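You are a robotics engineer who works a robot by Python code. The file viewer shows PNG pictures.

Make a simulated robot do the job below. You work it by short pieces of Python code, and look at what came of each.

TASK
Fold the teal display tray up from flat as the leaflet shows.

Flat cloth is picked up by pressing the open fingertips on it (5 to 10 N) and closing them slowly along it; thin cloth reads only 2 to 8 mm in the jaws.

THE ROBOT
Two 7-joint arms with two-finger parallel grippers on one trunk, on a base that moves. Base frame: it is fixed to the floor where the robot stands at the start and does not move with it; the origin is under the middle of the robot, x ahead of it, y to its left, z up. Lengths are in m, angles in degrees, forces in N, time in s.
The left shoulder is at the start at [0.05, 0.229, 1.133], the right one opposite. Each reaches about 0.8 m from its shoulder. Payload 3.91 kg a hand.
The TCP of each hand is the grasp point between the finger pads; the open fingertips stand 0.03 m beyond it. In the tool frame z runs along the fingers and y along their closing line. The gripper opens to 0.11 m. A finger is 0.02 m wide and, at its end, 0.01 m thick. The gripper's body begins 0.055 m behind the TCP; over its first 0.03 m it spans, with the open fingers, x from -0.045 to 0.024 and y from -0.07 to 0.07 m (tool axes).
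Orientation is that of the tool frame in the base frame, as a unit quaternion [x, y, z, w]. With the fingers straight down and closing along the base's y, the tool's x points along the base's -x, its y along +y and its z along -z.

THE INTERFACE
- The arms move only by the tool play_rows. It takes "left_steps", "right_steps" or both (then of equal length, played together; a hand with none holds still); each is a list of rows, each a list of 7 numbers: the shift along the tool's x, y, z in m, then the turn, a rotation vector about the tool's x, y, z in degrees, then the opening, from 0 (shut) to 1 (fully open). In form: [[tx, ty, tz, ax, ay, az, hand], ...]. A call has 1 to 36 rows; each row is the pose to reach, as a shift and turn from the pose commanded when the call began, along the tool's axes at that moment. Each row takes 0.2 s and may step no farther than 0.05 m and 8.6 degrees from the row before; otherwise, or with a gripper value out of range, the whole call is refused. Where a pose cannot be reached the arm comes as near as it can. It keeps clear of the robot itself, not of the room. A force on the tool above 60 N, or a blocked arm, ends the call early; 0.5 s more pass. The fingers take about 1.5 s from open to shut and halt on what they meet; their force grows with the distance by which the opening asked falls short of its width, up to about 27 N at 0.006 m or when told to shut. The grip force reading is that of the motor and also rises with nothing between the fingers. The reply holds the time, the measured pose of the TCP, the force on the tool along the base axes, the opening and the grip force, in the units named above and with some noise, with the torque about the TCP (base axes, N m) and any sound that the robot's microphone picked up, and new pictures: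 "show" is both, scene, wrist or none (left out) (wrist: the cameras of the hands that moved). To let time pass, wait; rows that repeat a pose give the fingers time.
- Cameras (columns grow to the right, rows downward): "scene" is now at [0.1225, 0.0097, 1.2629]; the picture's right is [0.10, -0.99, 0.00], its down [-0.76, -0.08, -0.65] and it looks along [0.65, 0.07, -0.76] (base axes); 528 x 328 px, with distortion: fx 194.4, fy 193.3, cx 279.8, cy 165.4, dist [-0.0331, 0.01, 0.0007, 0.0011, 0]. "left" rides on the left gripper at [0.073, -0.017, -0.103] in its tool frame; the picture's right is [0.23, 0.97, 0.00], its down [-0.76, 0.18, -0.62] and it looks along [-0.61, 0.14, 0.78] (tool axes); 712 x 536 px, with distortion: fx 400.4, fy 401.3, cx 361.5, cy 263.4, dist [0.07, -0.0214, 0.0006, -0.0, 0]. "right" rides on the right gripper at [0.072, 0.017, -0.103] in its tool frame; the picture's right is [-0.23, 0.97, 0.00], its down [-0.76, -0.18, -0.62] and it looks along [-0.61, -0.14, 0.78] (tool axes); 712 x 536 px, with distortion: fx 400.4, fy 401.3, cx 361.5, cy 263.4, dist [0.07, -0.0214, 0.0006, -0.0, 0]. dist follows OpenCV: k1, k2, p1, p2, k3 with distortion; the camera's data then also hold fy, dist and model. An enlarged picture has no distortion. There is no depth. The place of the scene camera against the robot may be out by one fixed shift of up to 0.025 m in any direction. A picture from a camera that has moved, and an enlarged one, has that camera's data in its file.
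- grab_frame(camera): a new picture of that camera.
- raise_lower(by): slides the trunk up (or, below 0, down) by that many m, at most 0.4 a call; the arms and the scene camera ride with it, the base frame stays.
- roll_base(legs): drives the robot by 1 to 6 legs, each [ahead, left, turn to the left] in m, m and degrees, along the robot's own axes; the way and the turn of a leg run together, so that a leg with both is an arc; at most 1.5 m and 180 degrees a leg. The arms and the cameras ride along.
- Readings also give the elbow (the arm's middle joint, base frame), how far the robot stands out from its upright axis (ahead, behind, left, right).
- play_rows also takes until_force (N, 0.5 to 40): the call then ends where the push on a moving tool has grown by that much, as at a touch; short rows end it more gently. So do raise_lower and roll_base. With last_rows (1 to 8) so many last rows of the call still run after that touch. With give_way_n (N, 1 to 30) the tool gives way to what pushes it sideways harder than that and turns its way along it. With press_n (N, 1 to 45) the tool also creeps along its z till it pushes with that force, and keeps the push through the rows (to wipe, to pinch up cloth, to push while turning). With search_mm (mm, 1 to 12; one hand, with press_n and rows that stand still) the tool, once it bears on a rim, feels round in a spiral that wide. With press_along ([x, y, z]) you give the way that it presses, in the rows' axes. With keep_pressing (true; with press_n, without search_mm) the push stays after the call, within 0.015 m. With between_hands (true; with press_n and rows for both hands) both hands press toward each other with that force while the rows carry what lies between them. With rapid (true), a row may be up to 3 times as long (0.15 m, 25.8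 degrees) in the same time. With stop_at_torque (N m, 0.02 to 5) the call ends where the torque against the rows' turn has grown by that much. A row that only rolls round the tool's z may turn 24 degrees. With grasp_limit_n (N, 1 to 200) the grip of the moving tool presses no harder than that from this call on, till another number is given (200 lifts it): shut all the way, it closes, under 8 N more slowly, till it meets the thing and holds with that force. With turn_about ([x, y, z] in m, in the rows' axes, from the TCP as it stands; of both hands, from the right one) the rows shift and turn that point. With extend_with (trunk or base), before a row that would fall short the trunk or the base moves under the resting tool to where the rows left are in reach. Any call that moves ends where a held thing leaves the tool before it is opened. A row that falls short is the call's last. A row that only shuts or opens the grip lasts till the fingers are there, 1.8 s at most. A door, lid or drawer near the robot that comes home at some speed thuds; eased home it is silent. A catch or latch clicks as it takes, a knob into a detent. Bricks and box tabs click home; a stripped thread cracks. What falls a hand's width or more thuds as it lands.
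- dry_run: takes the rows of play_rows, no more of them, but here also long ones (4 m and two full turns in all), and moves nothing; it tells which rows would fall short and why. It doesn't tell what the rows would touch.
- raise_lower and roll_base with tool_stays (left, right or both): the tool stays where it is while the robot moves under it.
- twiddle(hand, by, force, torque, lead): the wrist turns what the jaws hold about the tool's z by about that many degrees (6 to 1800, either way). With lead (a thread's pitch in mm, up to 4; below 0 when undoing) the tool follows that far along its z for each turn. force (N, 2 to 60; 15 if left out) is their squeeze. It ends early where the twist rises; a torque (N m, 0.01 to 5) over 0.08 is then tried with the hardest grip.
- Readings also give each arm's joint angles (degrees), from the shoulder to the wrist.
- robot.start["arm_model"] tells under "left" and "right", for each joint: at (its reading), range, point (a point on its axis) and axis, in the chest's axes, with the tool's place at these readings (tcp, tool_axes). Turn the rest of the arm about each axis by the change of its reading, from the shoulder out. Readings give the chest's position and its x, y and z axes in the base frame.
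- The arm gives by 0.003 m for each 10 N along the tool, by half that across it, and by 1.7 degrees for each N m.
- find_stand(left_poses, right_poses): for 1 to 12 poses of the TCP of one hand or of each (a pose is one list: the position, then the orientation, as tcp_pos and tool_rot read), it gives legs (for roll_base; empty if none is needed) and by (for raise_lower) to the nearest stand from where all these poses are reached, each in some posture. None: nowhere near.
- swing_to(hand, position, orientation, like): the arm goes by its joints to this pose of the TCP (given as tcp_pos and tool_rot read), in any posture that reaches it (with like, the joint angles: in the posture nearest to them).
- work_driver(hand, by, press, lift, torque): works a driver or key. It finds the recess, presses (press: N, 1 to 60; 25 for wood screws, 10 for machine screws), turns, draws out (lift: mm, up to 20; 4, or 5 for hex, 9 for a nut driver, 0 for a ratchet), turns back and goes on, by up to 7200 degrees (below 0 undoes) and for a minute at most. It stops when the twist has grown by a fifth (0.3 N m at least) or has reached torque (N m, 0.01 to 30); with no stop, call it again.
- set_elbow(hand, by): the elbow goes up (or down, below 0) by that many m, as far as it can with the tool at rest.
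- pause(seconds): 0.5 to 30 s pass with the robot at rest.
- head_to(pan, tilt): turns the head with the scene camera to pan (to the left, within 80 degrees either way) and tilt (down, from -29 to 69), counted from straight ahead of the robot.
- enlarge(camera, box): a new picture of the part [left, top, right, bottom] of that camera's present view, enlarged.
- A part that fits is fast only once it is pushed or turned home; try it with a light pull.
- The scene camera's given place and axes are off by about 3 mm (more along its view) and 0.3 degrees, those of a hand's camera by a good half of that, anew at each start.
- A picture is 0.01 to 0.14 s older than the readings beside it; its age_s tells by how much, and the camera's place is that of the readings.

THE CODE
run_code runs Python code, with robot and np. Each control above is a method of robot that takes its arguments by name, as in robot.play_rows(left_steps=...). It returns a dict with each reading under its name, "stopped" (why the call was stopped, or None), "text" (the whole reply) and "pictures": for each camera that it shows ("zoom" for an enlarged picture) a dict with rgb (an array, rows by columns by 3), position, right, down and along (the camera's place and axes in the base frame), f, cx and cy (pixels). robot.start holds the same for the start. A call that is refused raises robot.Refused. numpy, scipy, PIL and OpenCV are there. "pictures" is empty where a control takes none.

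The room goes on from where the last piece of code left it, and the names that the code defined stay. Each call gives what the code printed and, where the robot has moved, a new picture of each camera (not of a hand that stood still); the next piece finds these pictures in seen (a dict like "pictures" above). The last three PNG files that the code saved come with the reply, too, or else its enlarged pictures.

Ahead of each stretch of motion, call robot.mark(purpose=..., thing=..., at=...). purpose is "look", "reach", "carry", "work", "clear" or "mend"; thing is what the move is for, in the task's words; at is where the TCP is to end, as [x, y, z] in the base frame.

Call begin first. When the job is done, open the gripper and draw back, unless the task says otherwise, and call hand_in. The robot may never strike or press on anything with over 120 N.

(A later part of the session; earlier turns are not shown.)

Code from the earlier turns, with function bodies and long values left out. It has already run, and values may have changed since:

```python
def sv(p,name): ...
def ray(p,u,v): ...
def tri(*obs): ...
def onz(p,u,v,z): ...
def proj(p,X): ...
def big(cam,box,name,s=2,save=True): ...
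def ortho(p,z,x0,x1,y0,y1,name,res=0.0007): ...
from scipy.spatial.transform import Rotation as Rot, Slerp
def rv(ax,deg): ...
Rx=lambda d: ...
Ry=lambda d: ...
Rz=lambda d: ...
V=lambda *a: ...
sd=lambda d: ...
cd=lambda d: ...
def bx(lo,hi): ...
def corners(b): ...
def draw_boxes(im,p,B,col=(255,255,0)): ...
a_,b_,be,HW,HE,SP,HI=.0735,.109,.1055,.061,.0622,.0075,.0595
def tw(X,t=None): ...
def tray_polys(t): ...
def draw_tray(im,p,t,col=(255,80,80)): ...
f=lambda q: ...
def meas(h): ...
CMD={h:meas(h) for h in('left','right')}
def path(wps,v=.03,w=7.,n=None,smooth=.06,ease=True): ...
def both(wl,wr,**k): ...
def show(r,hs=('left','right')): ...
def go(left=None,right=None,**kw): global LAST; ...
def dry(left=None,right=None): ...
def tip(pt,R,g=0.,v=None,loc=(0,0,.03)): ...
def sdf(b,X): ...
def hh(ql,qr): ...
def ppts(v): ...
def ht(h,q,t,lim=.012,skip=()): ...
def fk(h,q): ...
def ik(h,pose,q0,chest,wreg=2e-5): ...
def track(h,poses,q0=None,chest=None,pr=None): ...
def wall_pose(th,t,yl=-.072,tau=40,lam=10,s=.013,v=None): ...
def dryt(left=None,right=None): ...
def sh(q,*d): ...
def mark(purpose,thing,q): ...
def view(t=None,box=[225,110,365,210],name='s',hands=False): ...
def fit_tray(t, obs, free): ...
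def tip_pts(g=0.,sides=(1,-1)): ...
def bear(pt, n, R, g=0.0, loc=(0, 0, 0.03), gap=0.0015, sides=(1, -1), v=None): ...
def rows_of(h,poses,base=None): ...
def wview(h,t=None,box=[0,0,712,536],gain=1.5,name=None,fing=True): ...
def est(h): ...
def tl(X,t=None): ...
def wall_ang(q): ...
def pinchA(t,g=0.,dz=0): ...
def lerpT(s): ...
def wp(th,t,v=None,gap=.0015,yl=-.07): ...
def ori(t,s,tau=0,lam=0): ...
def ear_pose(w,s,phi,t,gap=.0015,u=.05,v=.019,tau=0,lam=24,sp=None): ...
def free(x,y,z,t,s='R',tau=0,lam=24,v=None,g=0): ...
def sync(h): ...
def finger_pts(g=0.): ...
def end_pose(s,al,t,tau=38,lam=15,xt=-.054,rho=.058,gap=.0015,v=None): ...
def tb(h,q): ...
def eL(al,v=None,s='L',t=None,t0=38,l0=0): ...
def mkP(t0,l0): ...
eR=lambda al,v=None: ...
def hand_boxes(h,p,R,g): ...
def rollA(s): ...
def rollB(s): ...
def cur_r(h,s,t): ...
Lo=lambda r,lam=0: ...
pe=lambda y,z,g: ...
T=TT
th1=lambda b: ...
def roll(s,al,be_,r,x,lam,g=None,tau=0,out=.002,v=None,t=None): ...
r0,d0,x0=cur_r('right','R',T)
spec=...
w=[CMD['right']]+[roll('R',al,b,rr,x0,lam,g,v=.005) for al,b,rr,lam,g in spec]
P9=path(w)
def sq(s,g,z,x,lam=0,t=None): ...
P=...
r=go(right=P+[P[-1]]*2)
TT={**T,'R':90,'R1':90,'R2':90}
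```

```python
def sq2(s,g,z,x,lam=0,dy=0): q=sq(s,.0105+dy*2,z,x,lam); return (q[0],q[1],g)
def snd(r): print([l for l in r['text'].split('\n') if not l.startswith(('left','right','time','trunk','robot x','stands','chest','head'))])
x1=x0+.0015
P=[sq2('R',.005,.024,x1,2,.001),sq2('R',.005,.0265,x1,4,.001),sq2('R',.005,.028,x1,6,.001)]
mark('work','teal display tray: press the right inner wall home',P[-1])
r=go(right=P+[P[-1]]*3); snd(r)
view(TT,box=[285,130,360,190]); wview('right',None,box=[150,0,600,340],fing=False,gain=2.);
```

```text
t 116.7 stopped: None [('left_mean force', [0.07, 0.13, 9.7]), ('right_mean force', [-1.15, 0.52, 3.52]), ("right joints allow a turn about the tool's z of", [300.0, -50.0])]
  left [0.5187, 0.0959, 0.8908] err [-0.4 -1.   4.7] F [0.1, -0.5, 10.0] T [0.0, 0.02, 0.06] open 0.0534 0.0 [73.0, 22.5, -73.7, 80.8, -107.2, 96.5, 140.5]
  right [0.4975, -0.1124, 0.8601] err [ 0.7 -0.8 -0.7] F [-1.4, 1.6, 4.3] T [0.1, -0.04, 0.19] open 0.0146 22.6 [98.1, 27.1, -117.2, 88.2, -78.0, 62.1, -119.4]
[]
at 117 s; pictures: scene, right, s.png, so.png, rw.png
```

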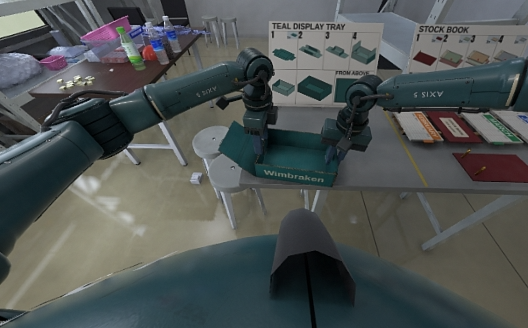

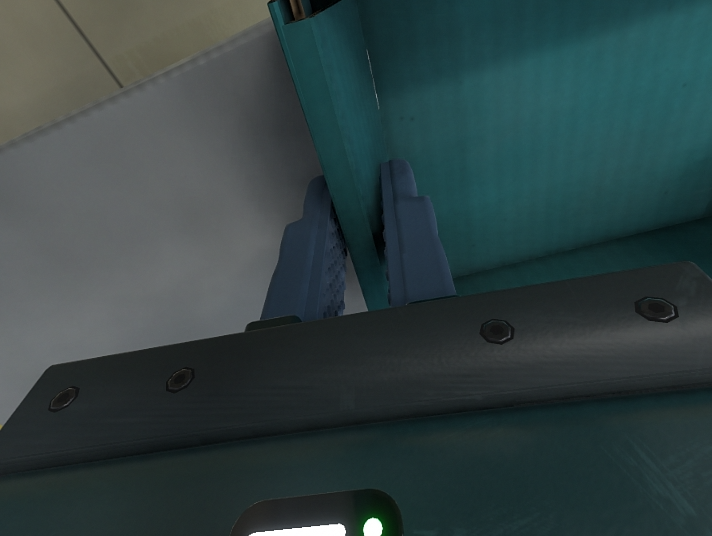

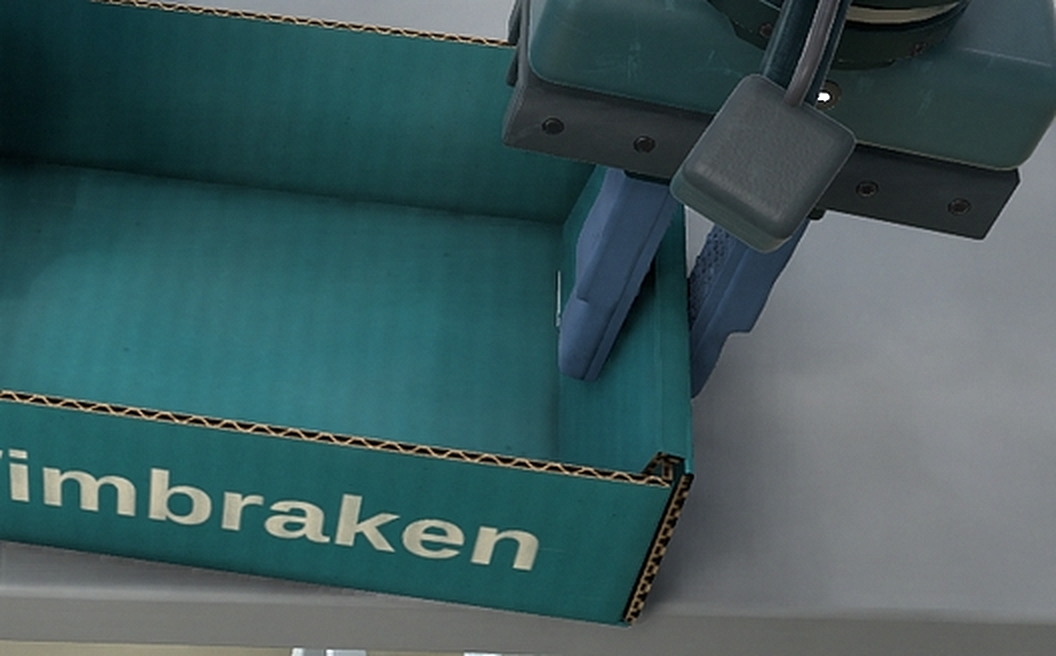

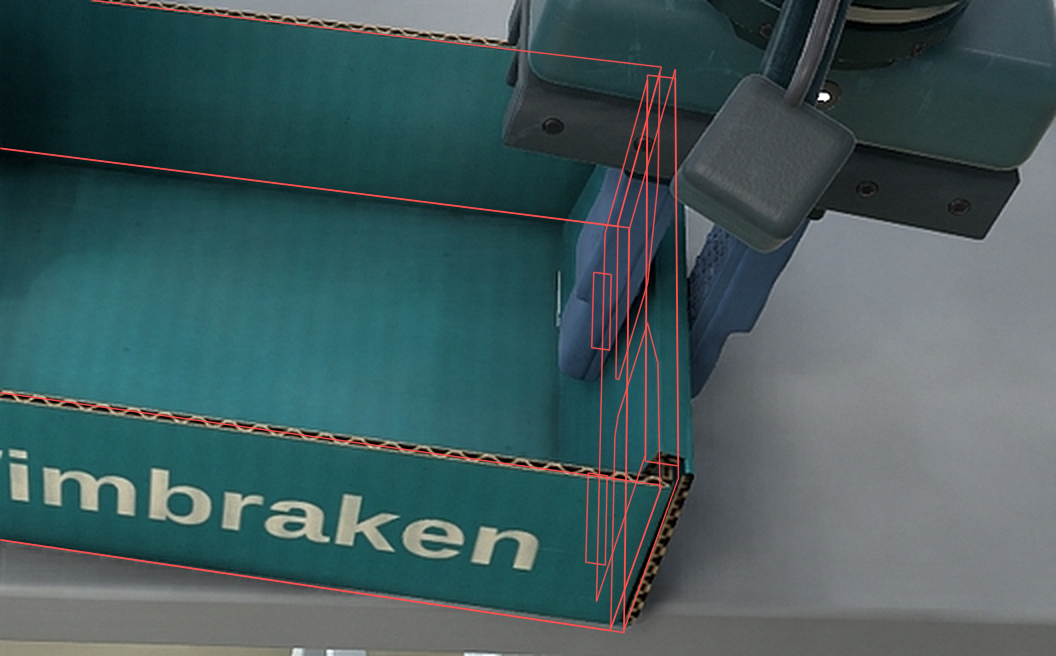

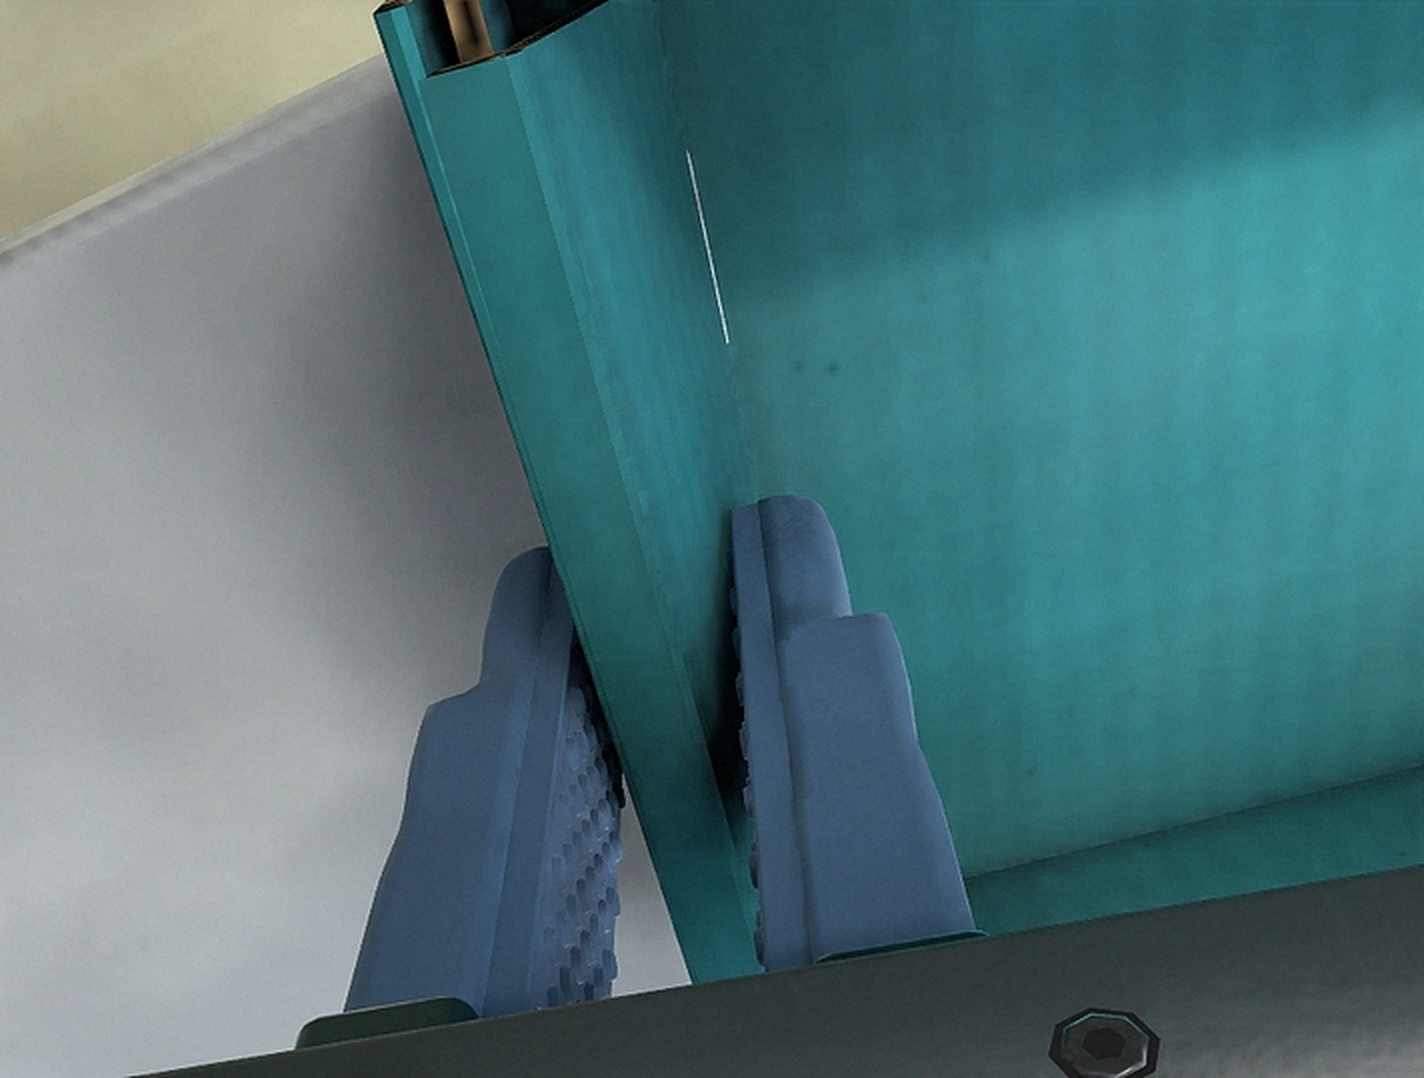

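```python
T['c']=T['c']+Rz(T['yaw'])@V(0,-.002,0)
P=[sq2('R',0,.0295,x1,7.5,.001),sq2('R',0,.0305,x1,9,.001)]
mark('work','teal display tray: press the right inner wall home',P[-1])
r=go(right=P+[P[-1]]*3); snd(r)
view(None,box=[285,130,360,190]); wview('right',None,box=[150,0,600,340],fing=False,gain=2.);
```

```text
t 117.8 stopped: None [('left_mean force', [-0.08, -0.47, 9.84]), ('right_mean force', [0.08, 4.53, -0.25]), ("right joints allow a turn about the tool's z of", [300.0, -50.0])]
  left [0.5188, 0.0957, 0.8908] err [-0.3 -1.2  4.7] F [-0.3, -0.7, 10.0] T [-0.04, 0.05, 0.08] open 0.0535 0.0 [73.0, 22.5, -73.7, 80.9, -107.2, 96.5, 140.5]
  right [0.4973, -0.1139, 0.8615] err [ 0.8  1.3 -1.6] F [0.0, 3.9, 0.2] T [-0.29, 0.08, -0.01] open 0.0132 18.0 [97.6, 28.9, -116.5, 88.9, -77.6, 60.8, -120.7]
[]
at 118 s; pictures: scene, s.png, rw.png
```

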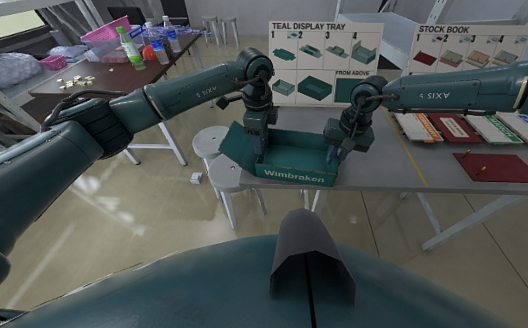

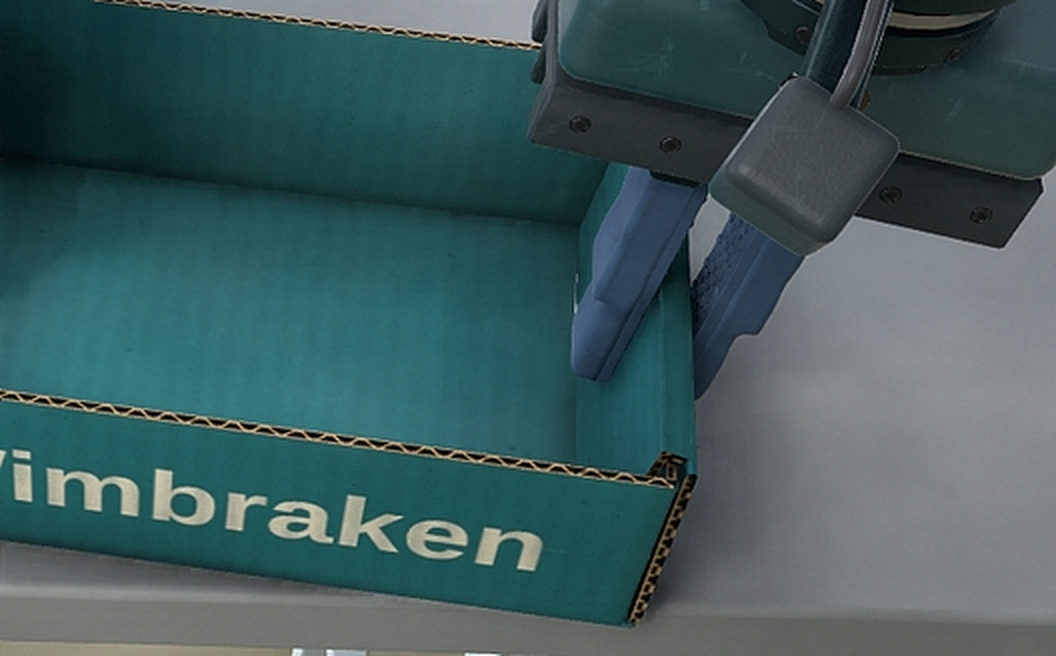

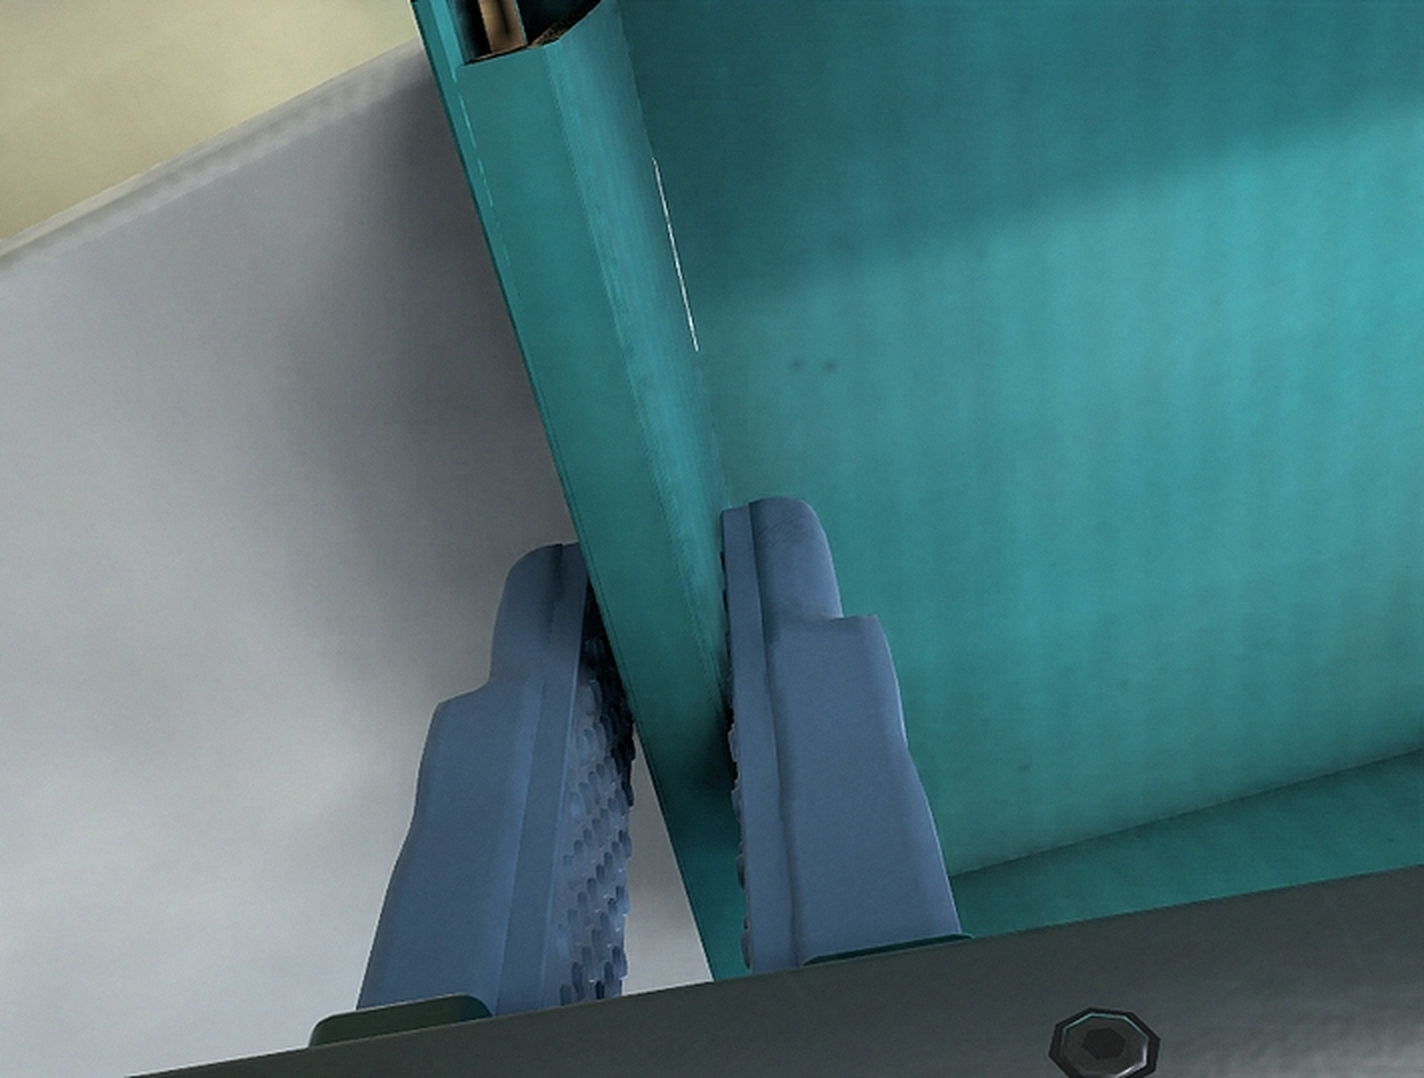

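```python
P=[sq2('R',0,.0305,x1,6,.0005),sq2('R',0,.0305,x1,3,0),sq2('R',0,.030,x1,0,-.0005)]
mark('work','teal display tray: press the right inner wall home',P[-1])
r=go(right=P+[P[-1]]*3); snd(r)
view(None,box=[285,130,360,190]); wview('right',None,box=[150,0,600,340],fing=False,gain=2.);
```

```text
t 119.1 stopped: None [('left_mean force', [0.04, -0.71, 9.65]), ('right_mean force', [-0.48, 3.57, 2.24]), ("right joints allow a turn about the tool's z of", [300.0, -50.0])]
  left [0.5188, 0.0957, 0.8908] err [-0.3 -1.2  4.7] F [1.3, -0.8, 10.1] T [-0.01, 0.06, 0.02] open 0.0535 0.0 [73.0, 22.5, -73.7, 80.8, -107.2, 96.4, 140.5]
  right [0.497, -0.1099, 0.8615] err [ 0.2  1.6 -1.5] F [-0.9, 3.3, 2.0] T [0.43, 0.06, 0.14] open 0.0128 16.6 [99.1, 23.8, -118.4, 86.9, -79.1, 65.8, -116.8]
[]
at 119 s; pictures: scene, right, s.png, rw.png
```

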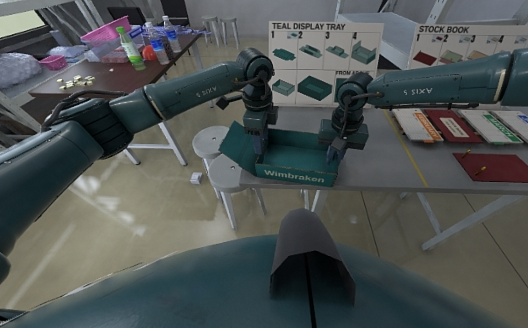

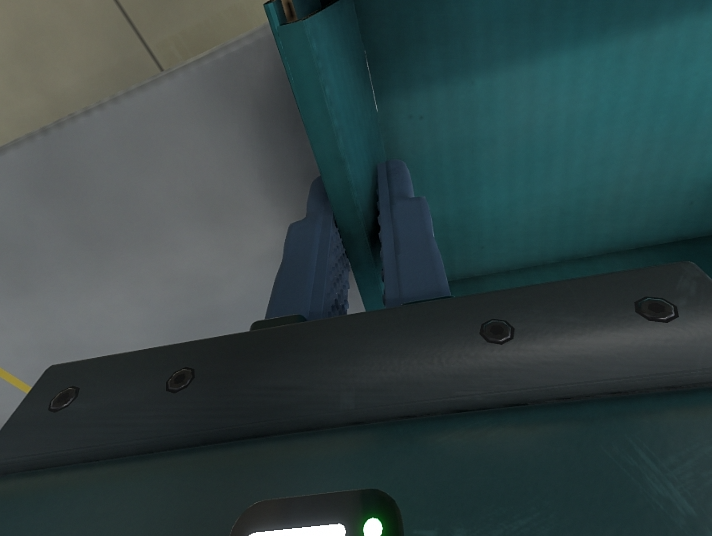

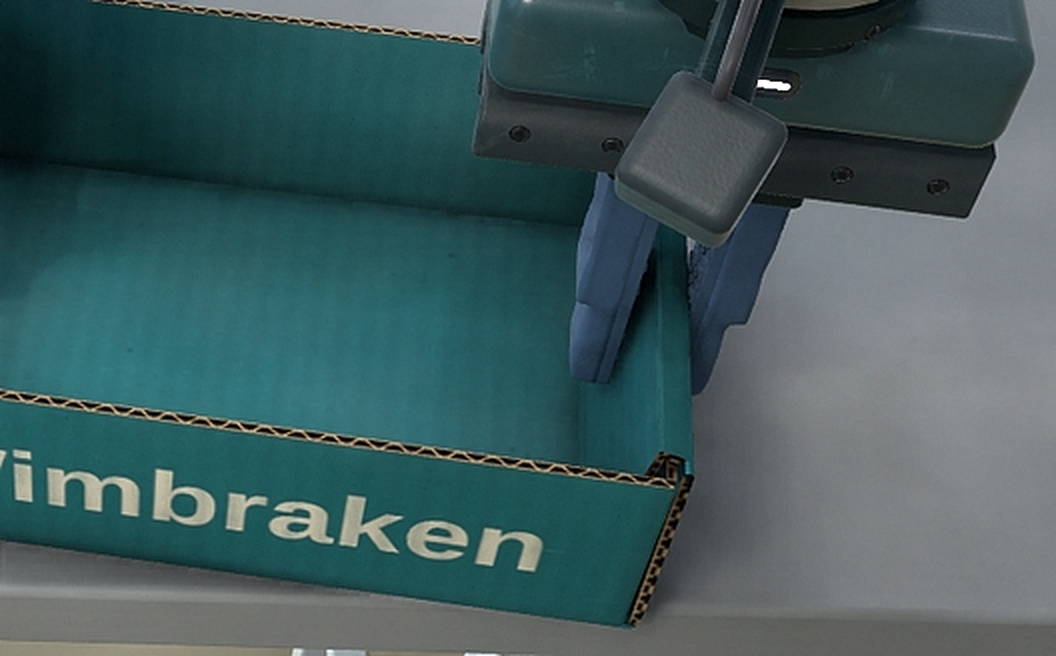

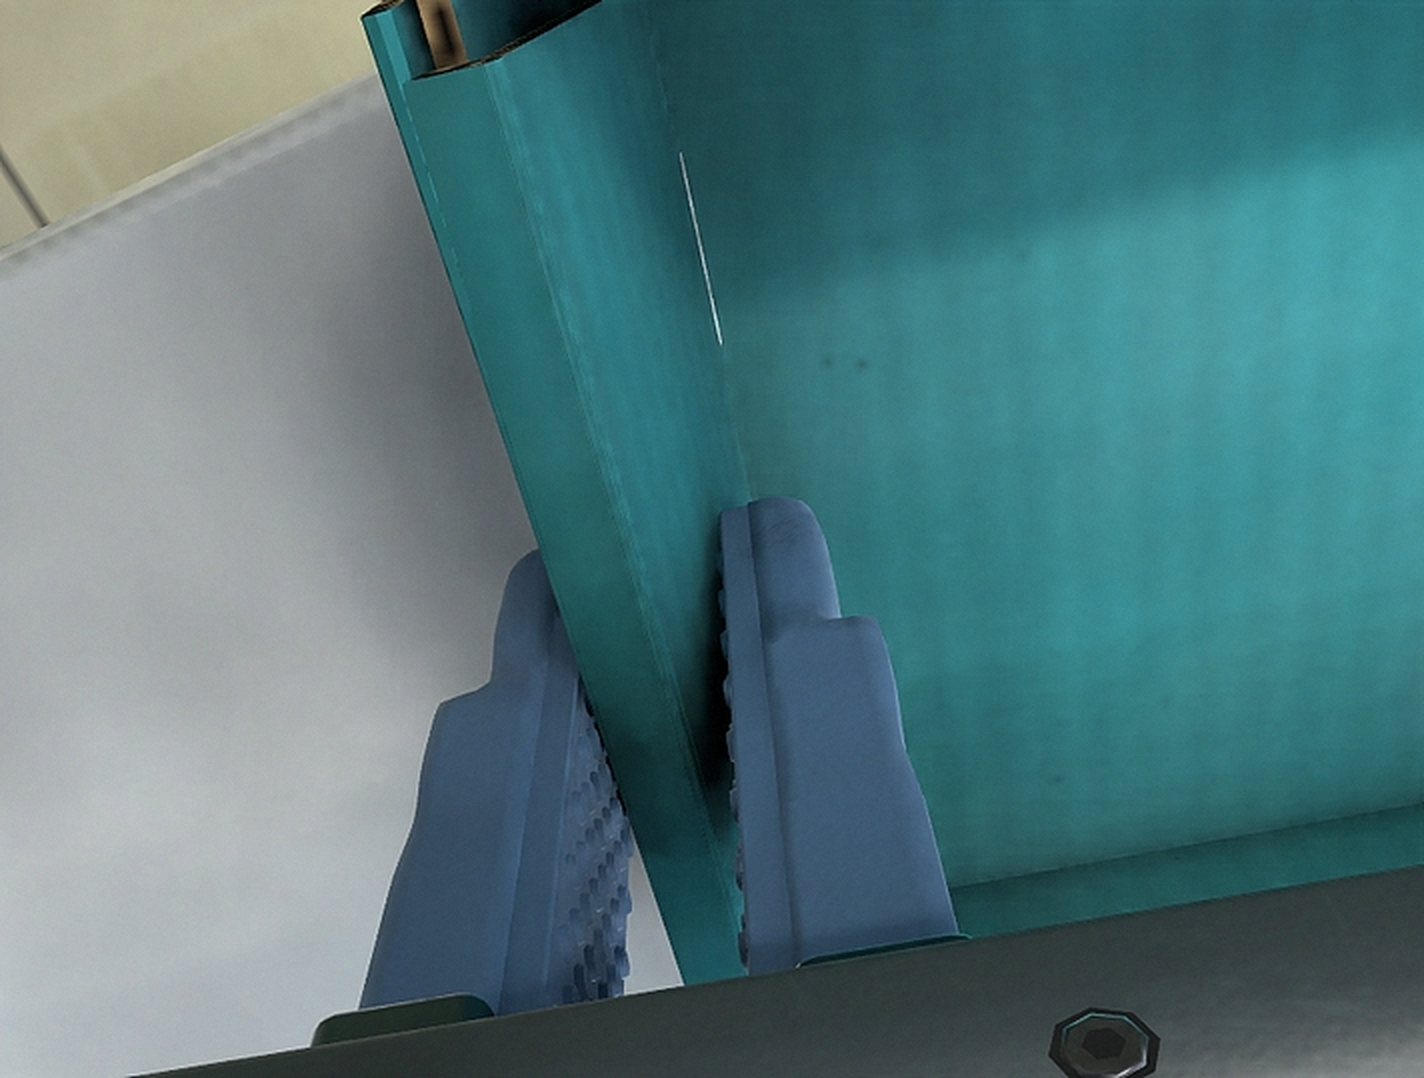

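```python
T['c']=T['c']+Rz(T['yaw'])@V(0,-.0005,0)
P=[sq('R',.017,.029,x1),sq('R',.023,.029,x1)]; P[-1]=sh(P[-1],0,-.0008,0)
mark('mend','teal display tray: grip the right end wall lower',sq('R',.023,.006,x1))
r=go(right=P); 
view(None,box=[285,130,360,190],name='s1')
P=[sh(P[-1],0,0,-dz) for dz in(.004,.009,.014,.019,.0225)]
r=go(right=P,until_force=7); snd(r)
view(None,box=[285,130,360,190]); wview('right',None,box=[150,0,600,340],fing=False,gain=2.);
```

```text
t 120.0 stopped: None [("right joints allow a turn about the tool's z of", [300.0, -50.0])]
  left [0.5188, 0.0957, 0.8907] err [-0.3 -1.2  4.6] F [-0.2, -0.5, 10.0] T [-0.05, 0.07, -0.01] open 0.0535 0.0 [73.0, 22.5, -73.7, 80.9, -107.2, 96.5, 140.5]
  right [0.497, -0.1077, 0.8586] err [-0.3 -1.1 -3.4] F [0.7, -0.1, 0.0] T [0.05, -0.01, 0.0] open 0.0229 1.1 [98.8, 22.5, -118.5, 85.9, -79.1, 66.6, -116.5]
t 121.5 stopped: None [("right joints allow a turn about the tool's z of", [300.0, -50.0])]
  left [0.5188, 0.0958, 0.8907] err [-0.3 -1.1  4.6] F [0.6, -0.5, 10.1] T [-0.01, 0.0, 0.03] open 0.0535 0.0 [73.0, 22.5, -73.7, 80.8, -107.2, 96.4, 140.5]
  right [0.4976, -0.1074, 0.8375] err [ 0.3 -0.8 -2. ] F [-0.4, 2.8, 3.1] T [0.17, 0.0, 0.01] open 0.0235 1.9 [96.4, 22.0, -119.2, 84.8, -80.7, 64.5, -116.3]
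[]
at 121 s; pictures: scene, right, s1.png, s.png, rw.png
```

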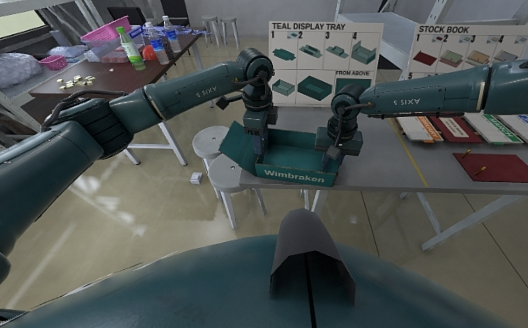

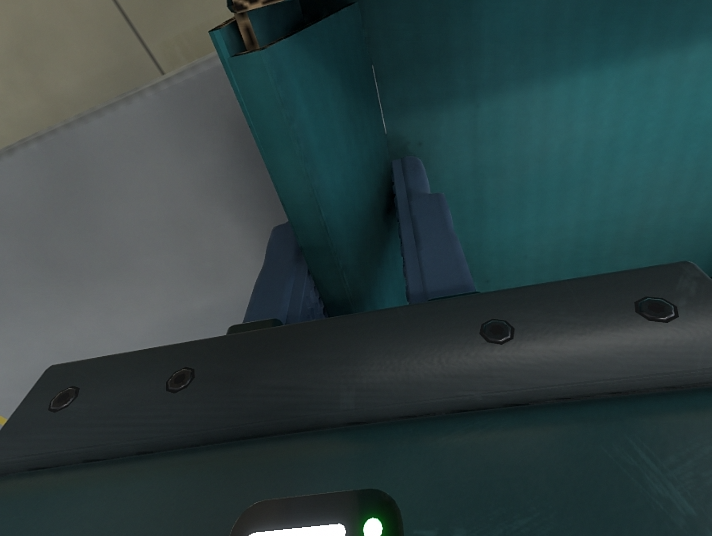

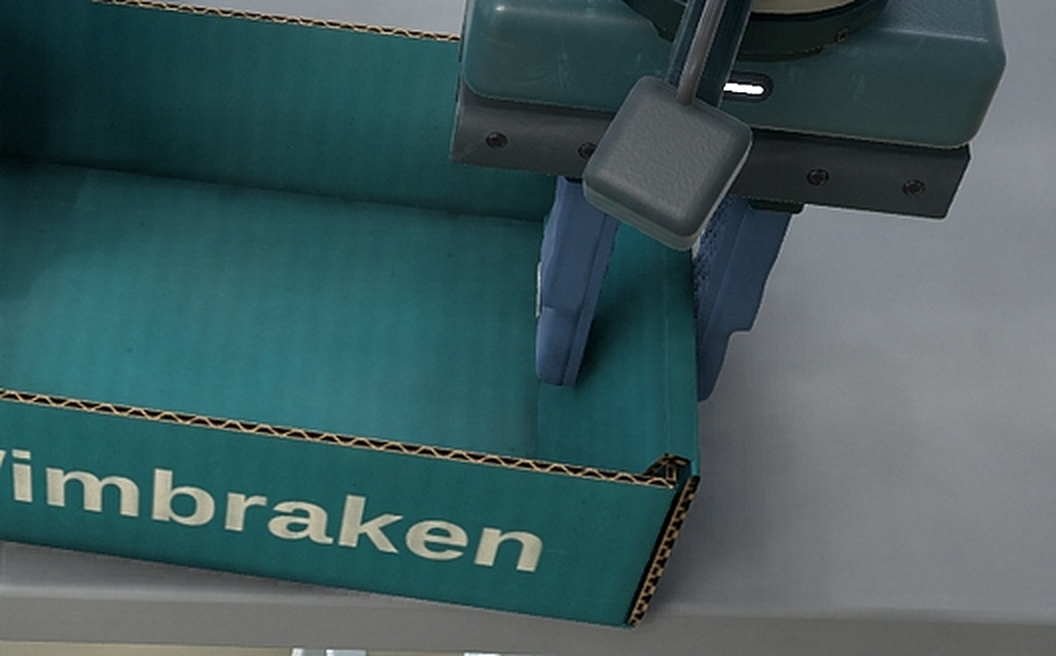

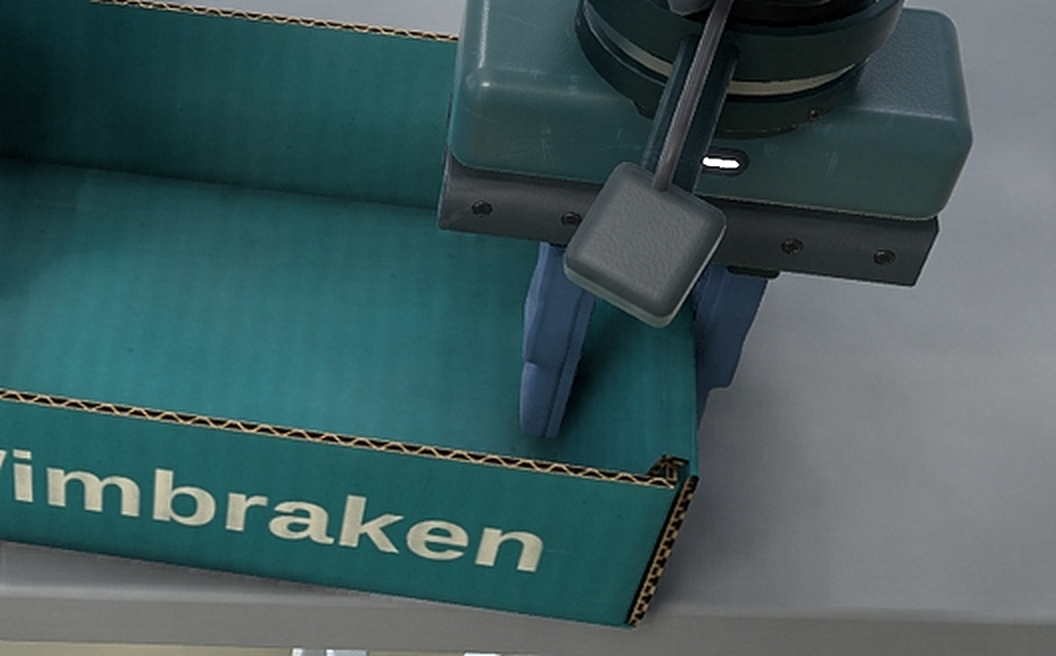

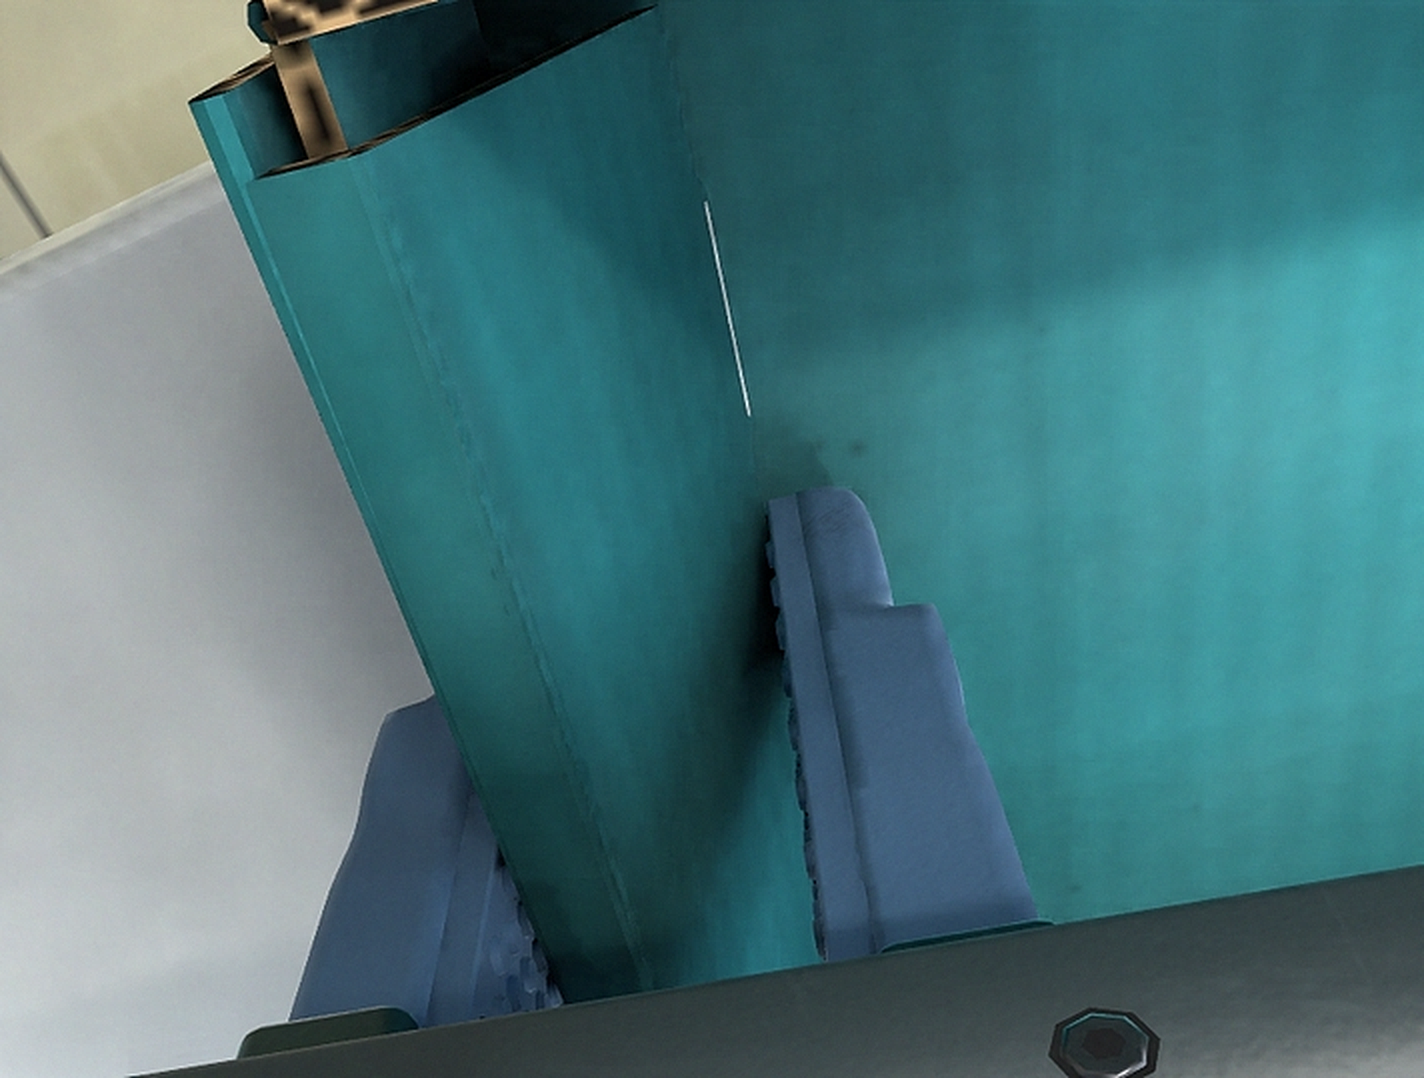

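```python
f=lambda g,gc,z:(sq('R',g,z,x1)[0],CMD['right'][1],gc)
P=[f(.019,.019,.0085),f(.015,.014,.0095),f(.0115,.007,.010),f(.0105,0,.010)]
mark('work','teal display tray: press the right inner wall home',P[-1])
r=go(right=P+[P[-1]]*3); snd(r)
view(None,box=[285,130,360,190]); wview('right',None,box=[150,0,600,340],fing=False,gain=2.);
```

```text
t 123.0 stopped: None [('left_mean force', [-0.12, -0.46, 9.65]), ('right_mean force', [0.24, 3.67, -0.93]), ("right joints allow a turn about the tool's z of", [300.0, -50.0])]
  left [0.5189, 0.0959, 0.8906] err [-0.2 -1.   4.5] F [0.0, -0.5, 9.2] T [-0.03, 0.02, 0.01] open 0.0534 0.0 [73.0, 22.5, -73.7, 80.9, -107.3, 96.4, 140.5]
  right [0.4958, -0.1136, 0.8389] err [-1.  -1.6 -4.1] F [0.2, 3.1, -1.2] T [0.02, 0.01, 0.06] open 0.0086 27.5 [97.3, 22.7, -120.2, 85.6, -80.1, 64.0, -116.9]
[]
at 123 s; pictures: scene, right, s.png, rw.png
```

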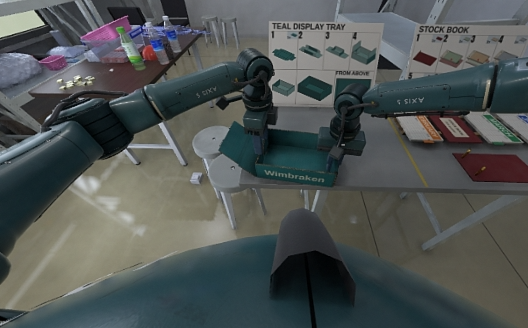

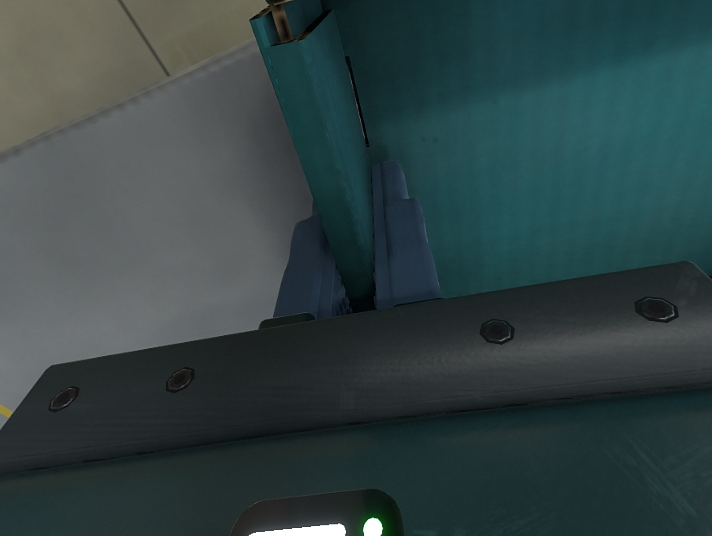

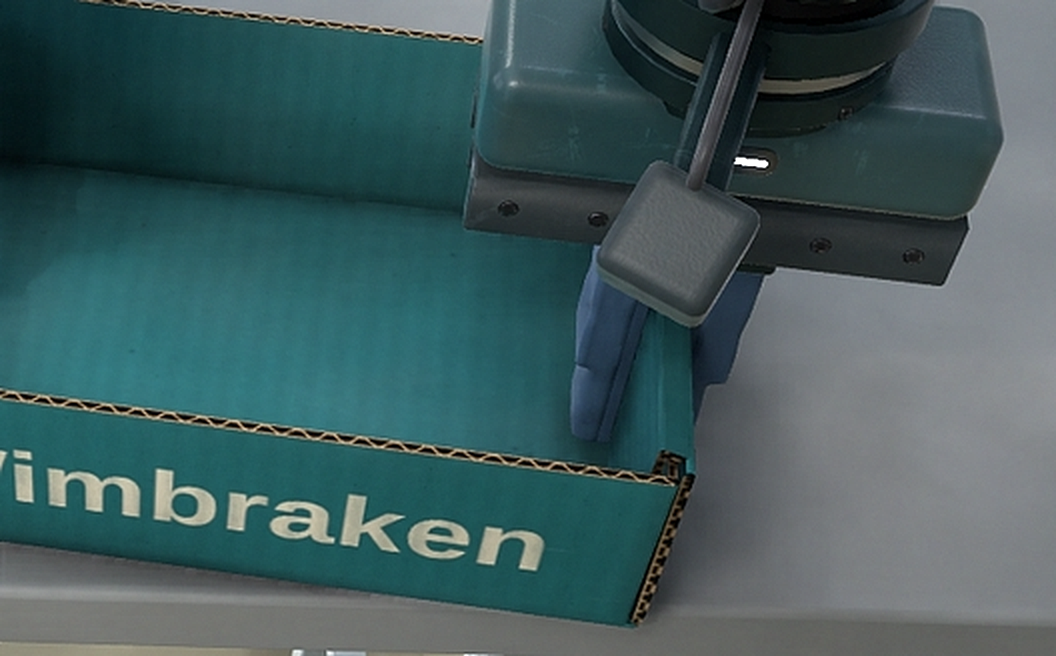

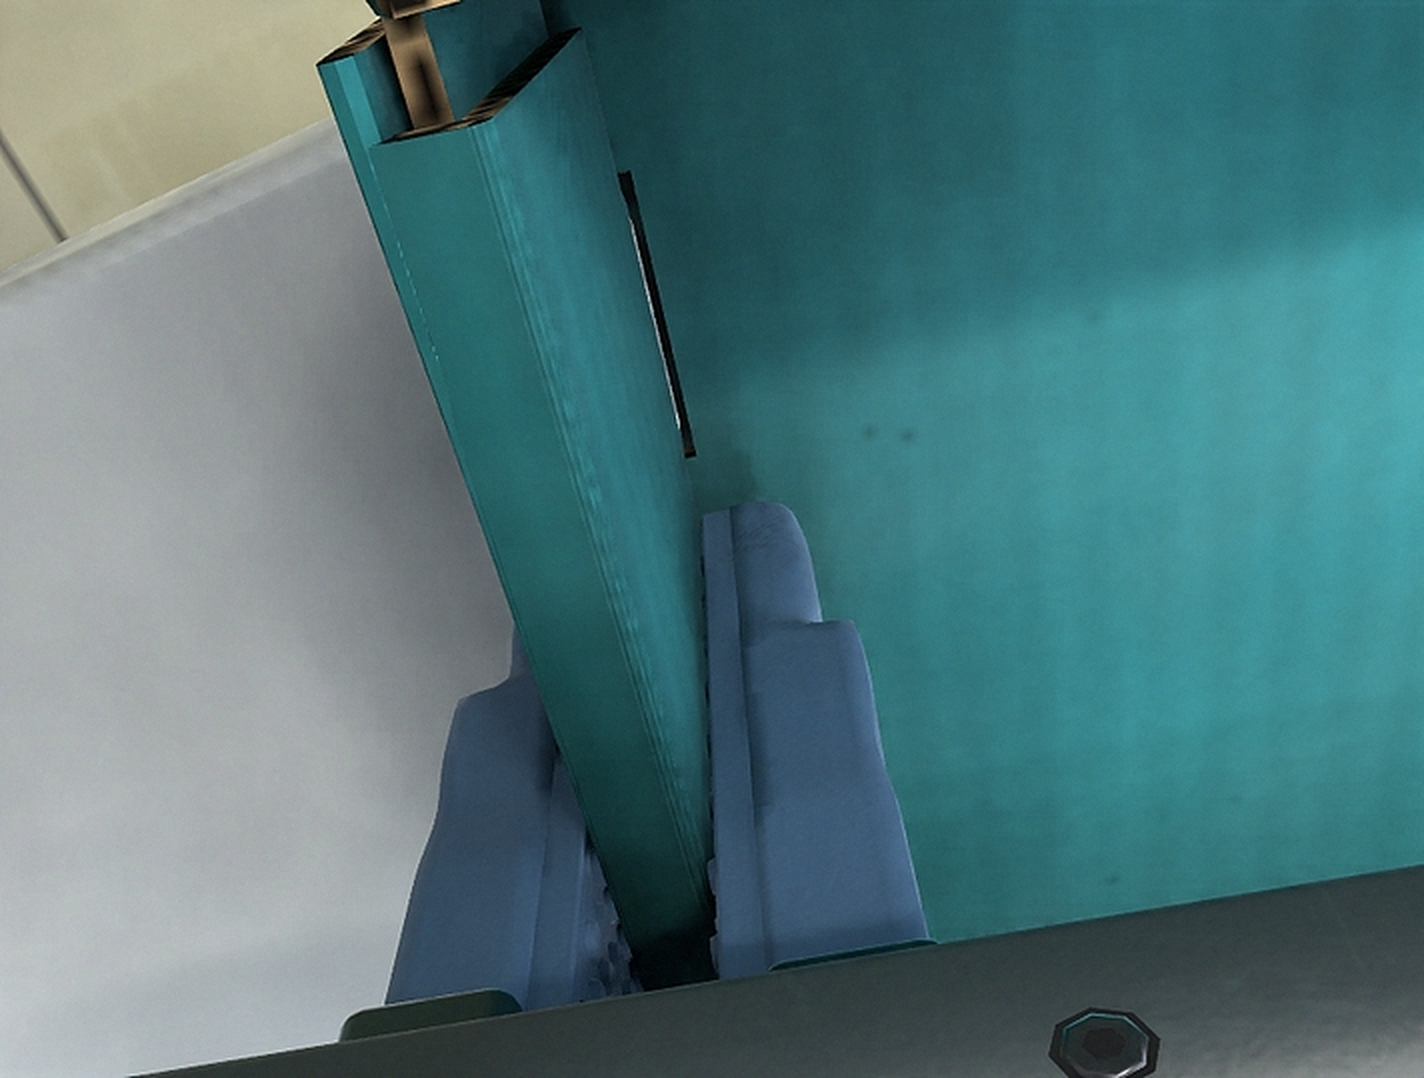

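```python
c=CMD['right']
P=[sh(c,0,0.0003*i,-.0015*i) for i in(0,1,2,3,4)]
mark('work','teal display tray: press the right tabs down into their slots',P[-1])
r=go(right=P+[P[-1]]*2,grasp_limit_n=7); snd(r)
view(None,box=[285,130,360,190]); wview('right',None,box=[150,0,600,340],fing=False,gain=2.);
```

```text
t 124.5 stopped: None [('left_mean force', [2.01, -0.56, 8.81]), ('right_mean force', [-3.29, -2.58, 8.15]), ("right joints allow a turn about the tool's z of", [290.0, -50.0]), ('heard', 'click, click')]
  left [0.5189, 0.0957, 0.8906] err [-0.2 -1.2  4.5] F [1.8, 0.0, 8.7] T [-0.02, 0.0, -0.04] open 0.0534 0.0 [72.9, 22.5, -73.7, 80.8, -107.4, 96.3, 140.5]
  right [0.4961, -0.1132, 0.8385] err [-0.7 -2.4  1.5] F [-2.6, -1.8, 8.8] T [0.11, -0.01, 0.06] open 0.0094 8.0 [96.9, 22.4, -120.3, 85.3, -80.5, 63.9, -116.6]
['heard: click, click']
at 125 s; pictures: scene, s.png, rw.png
```

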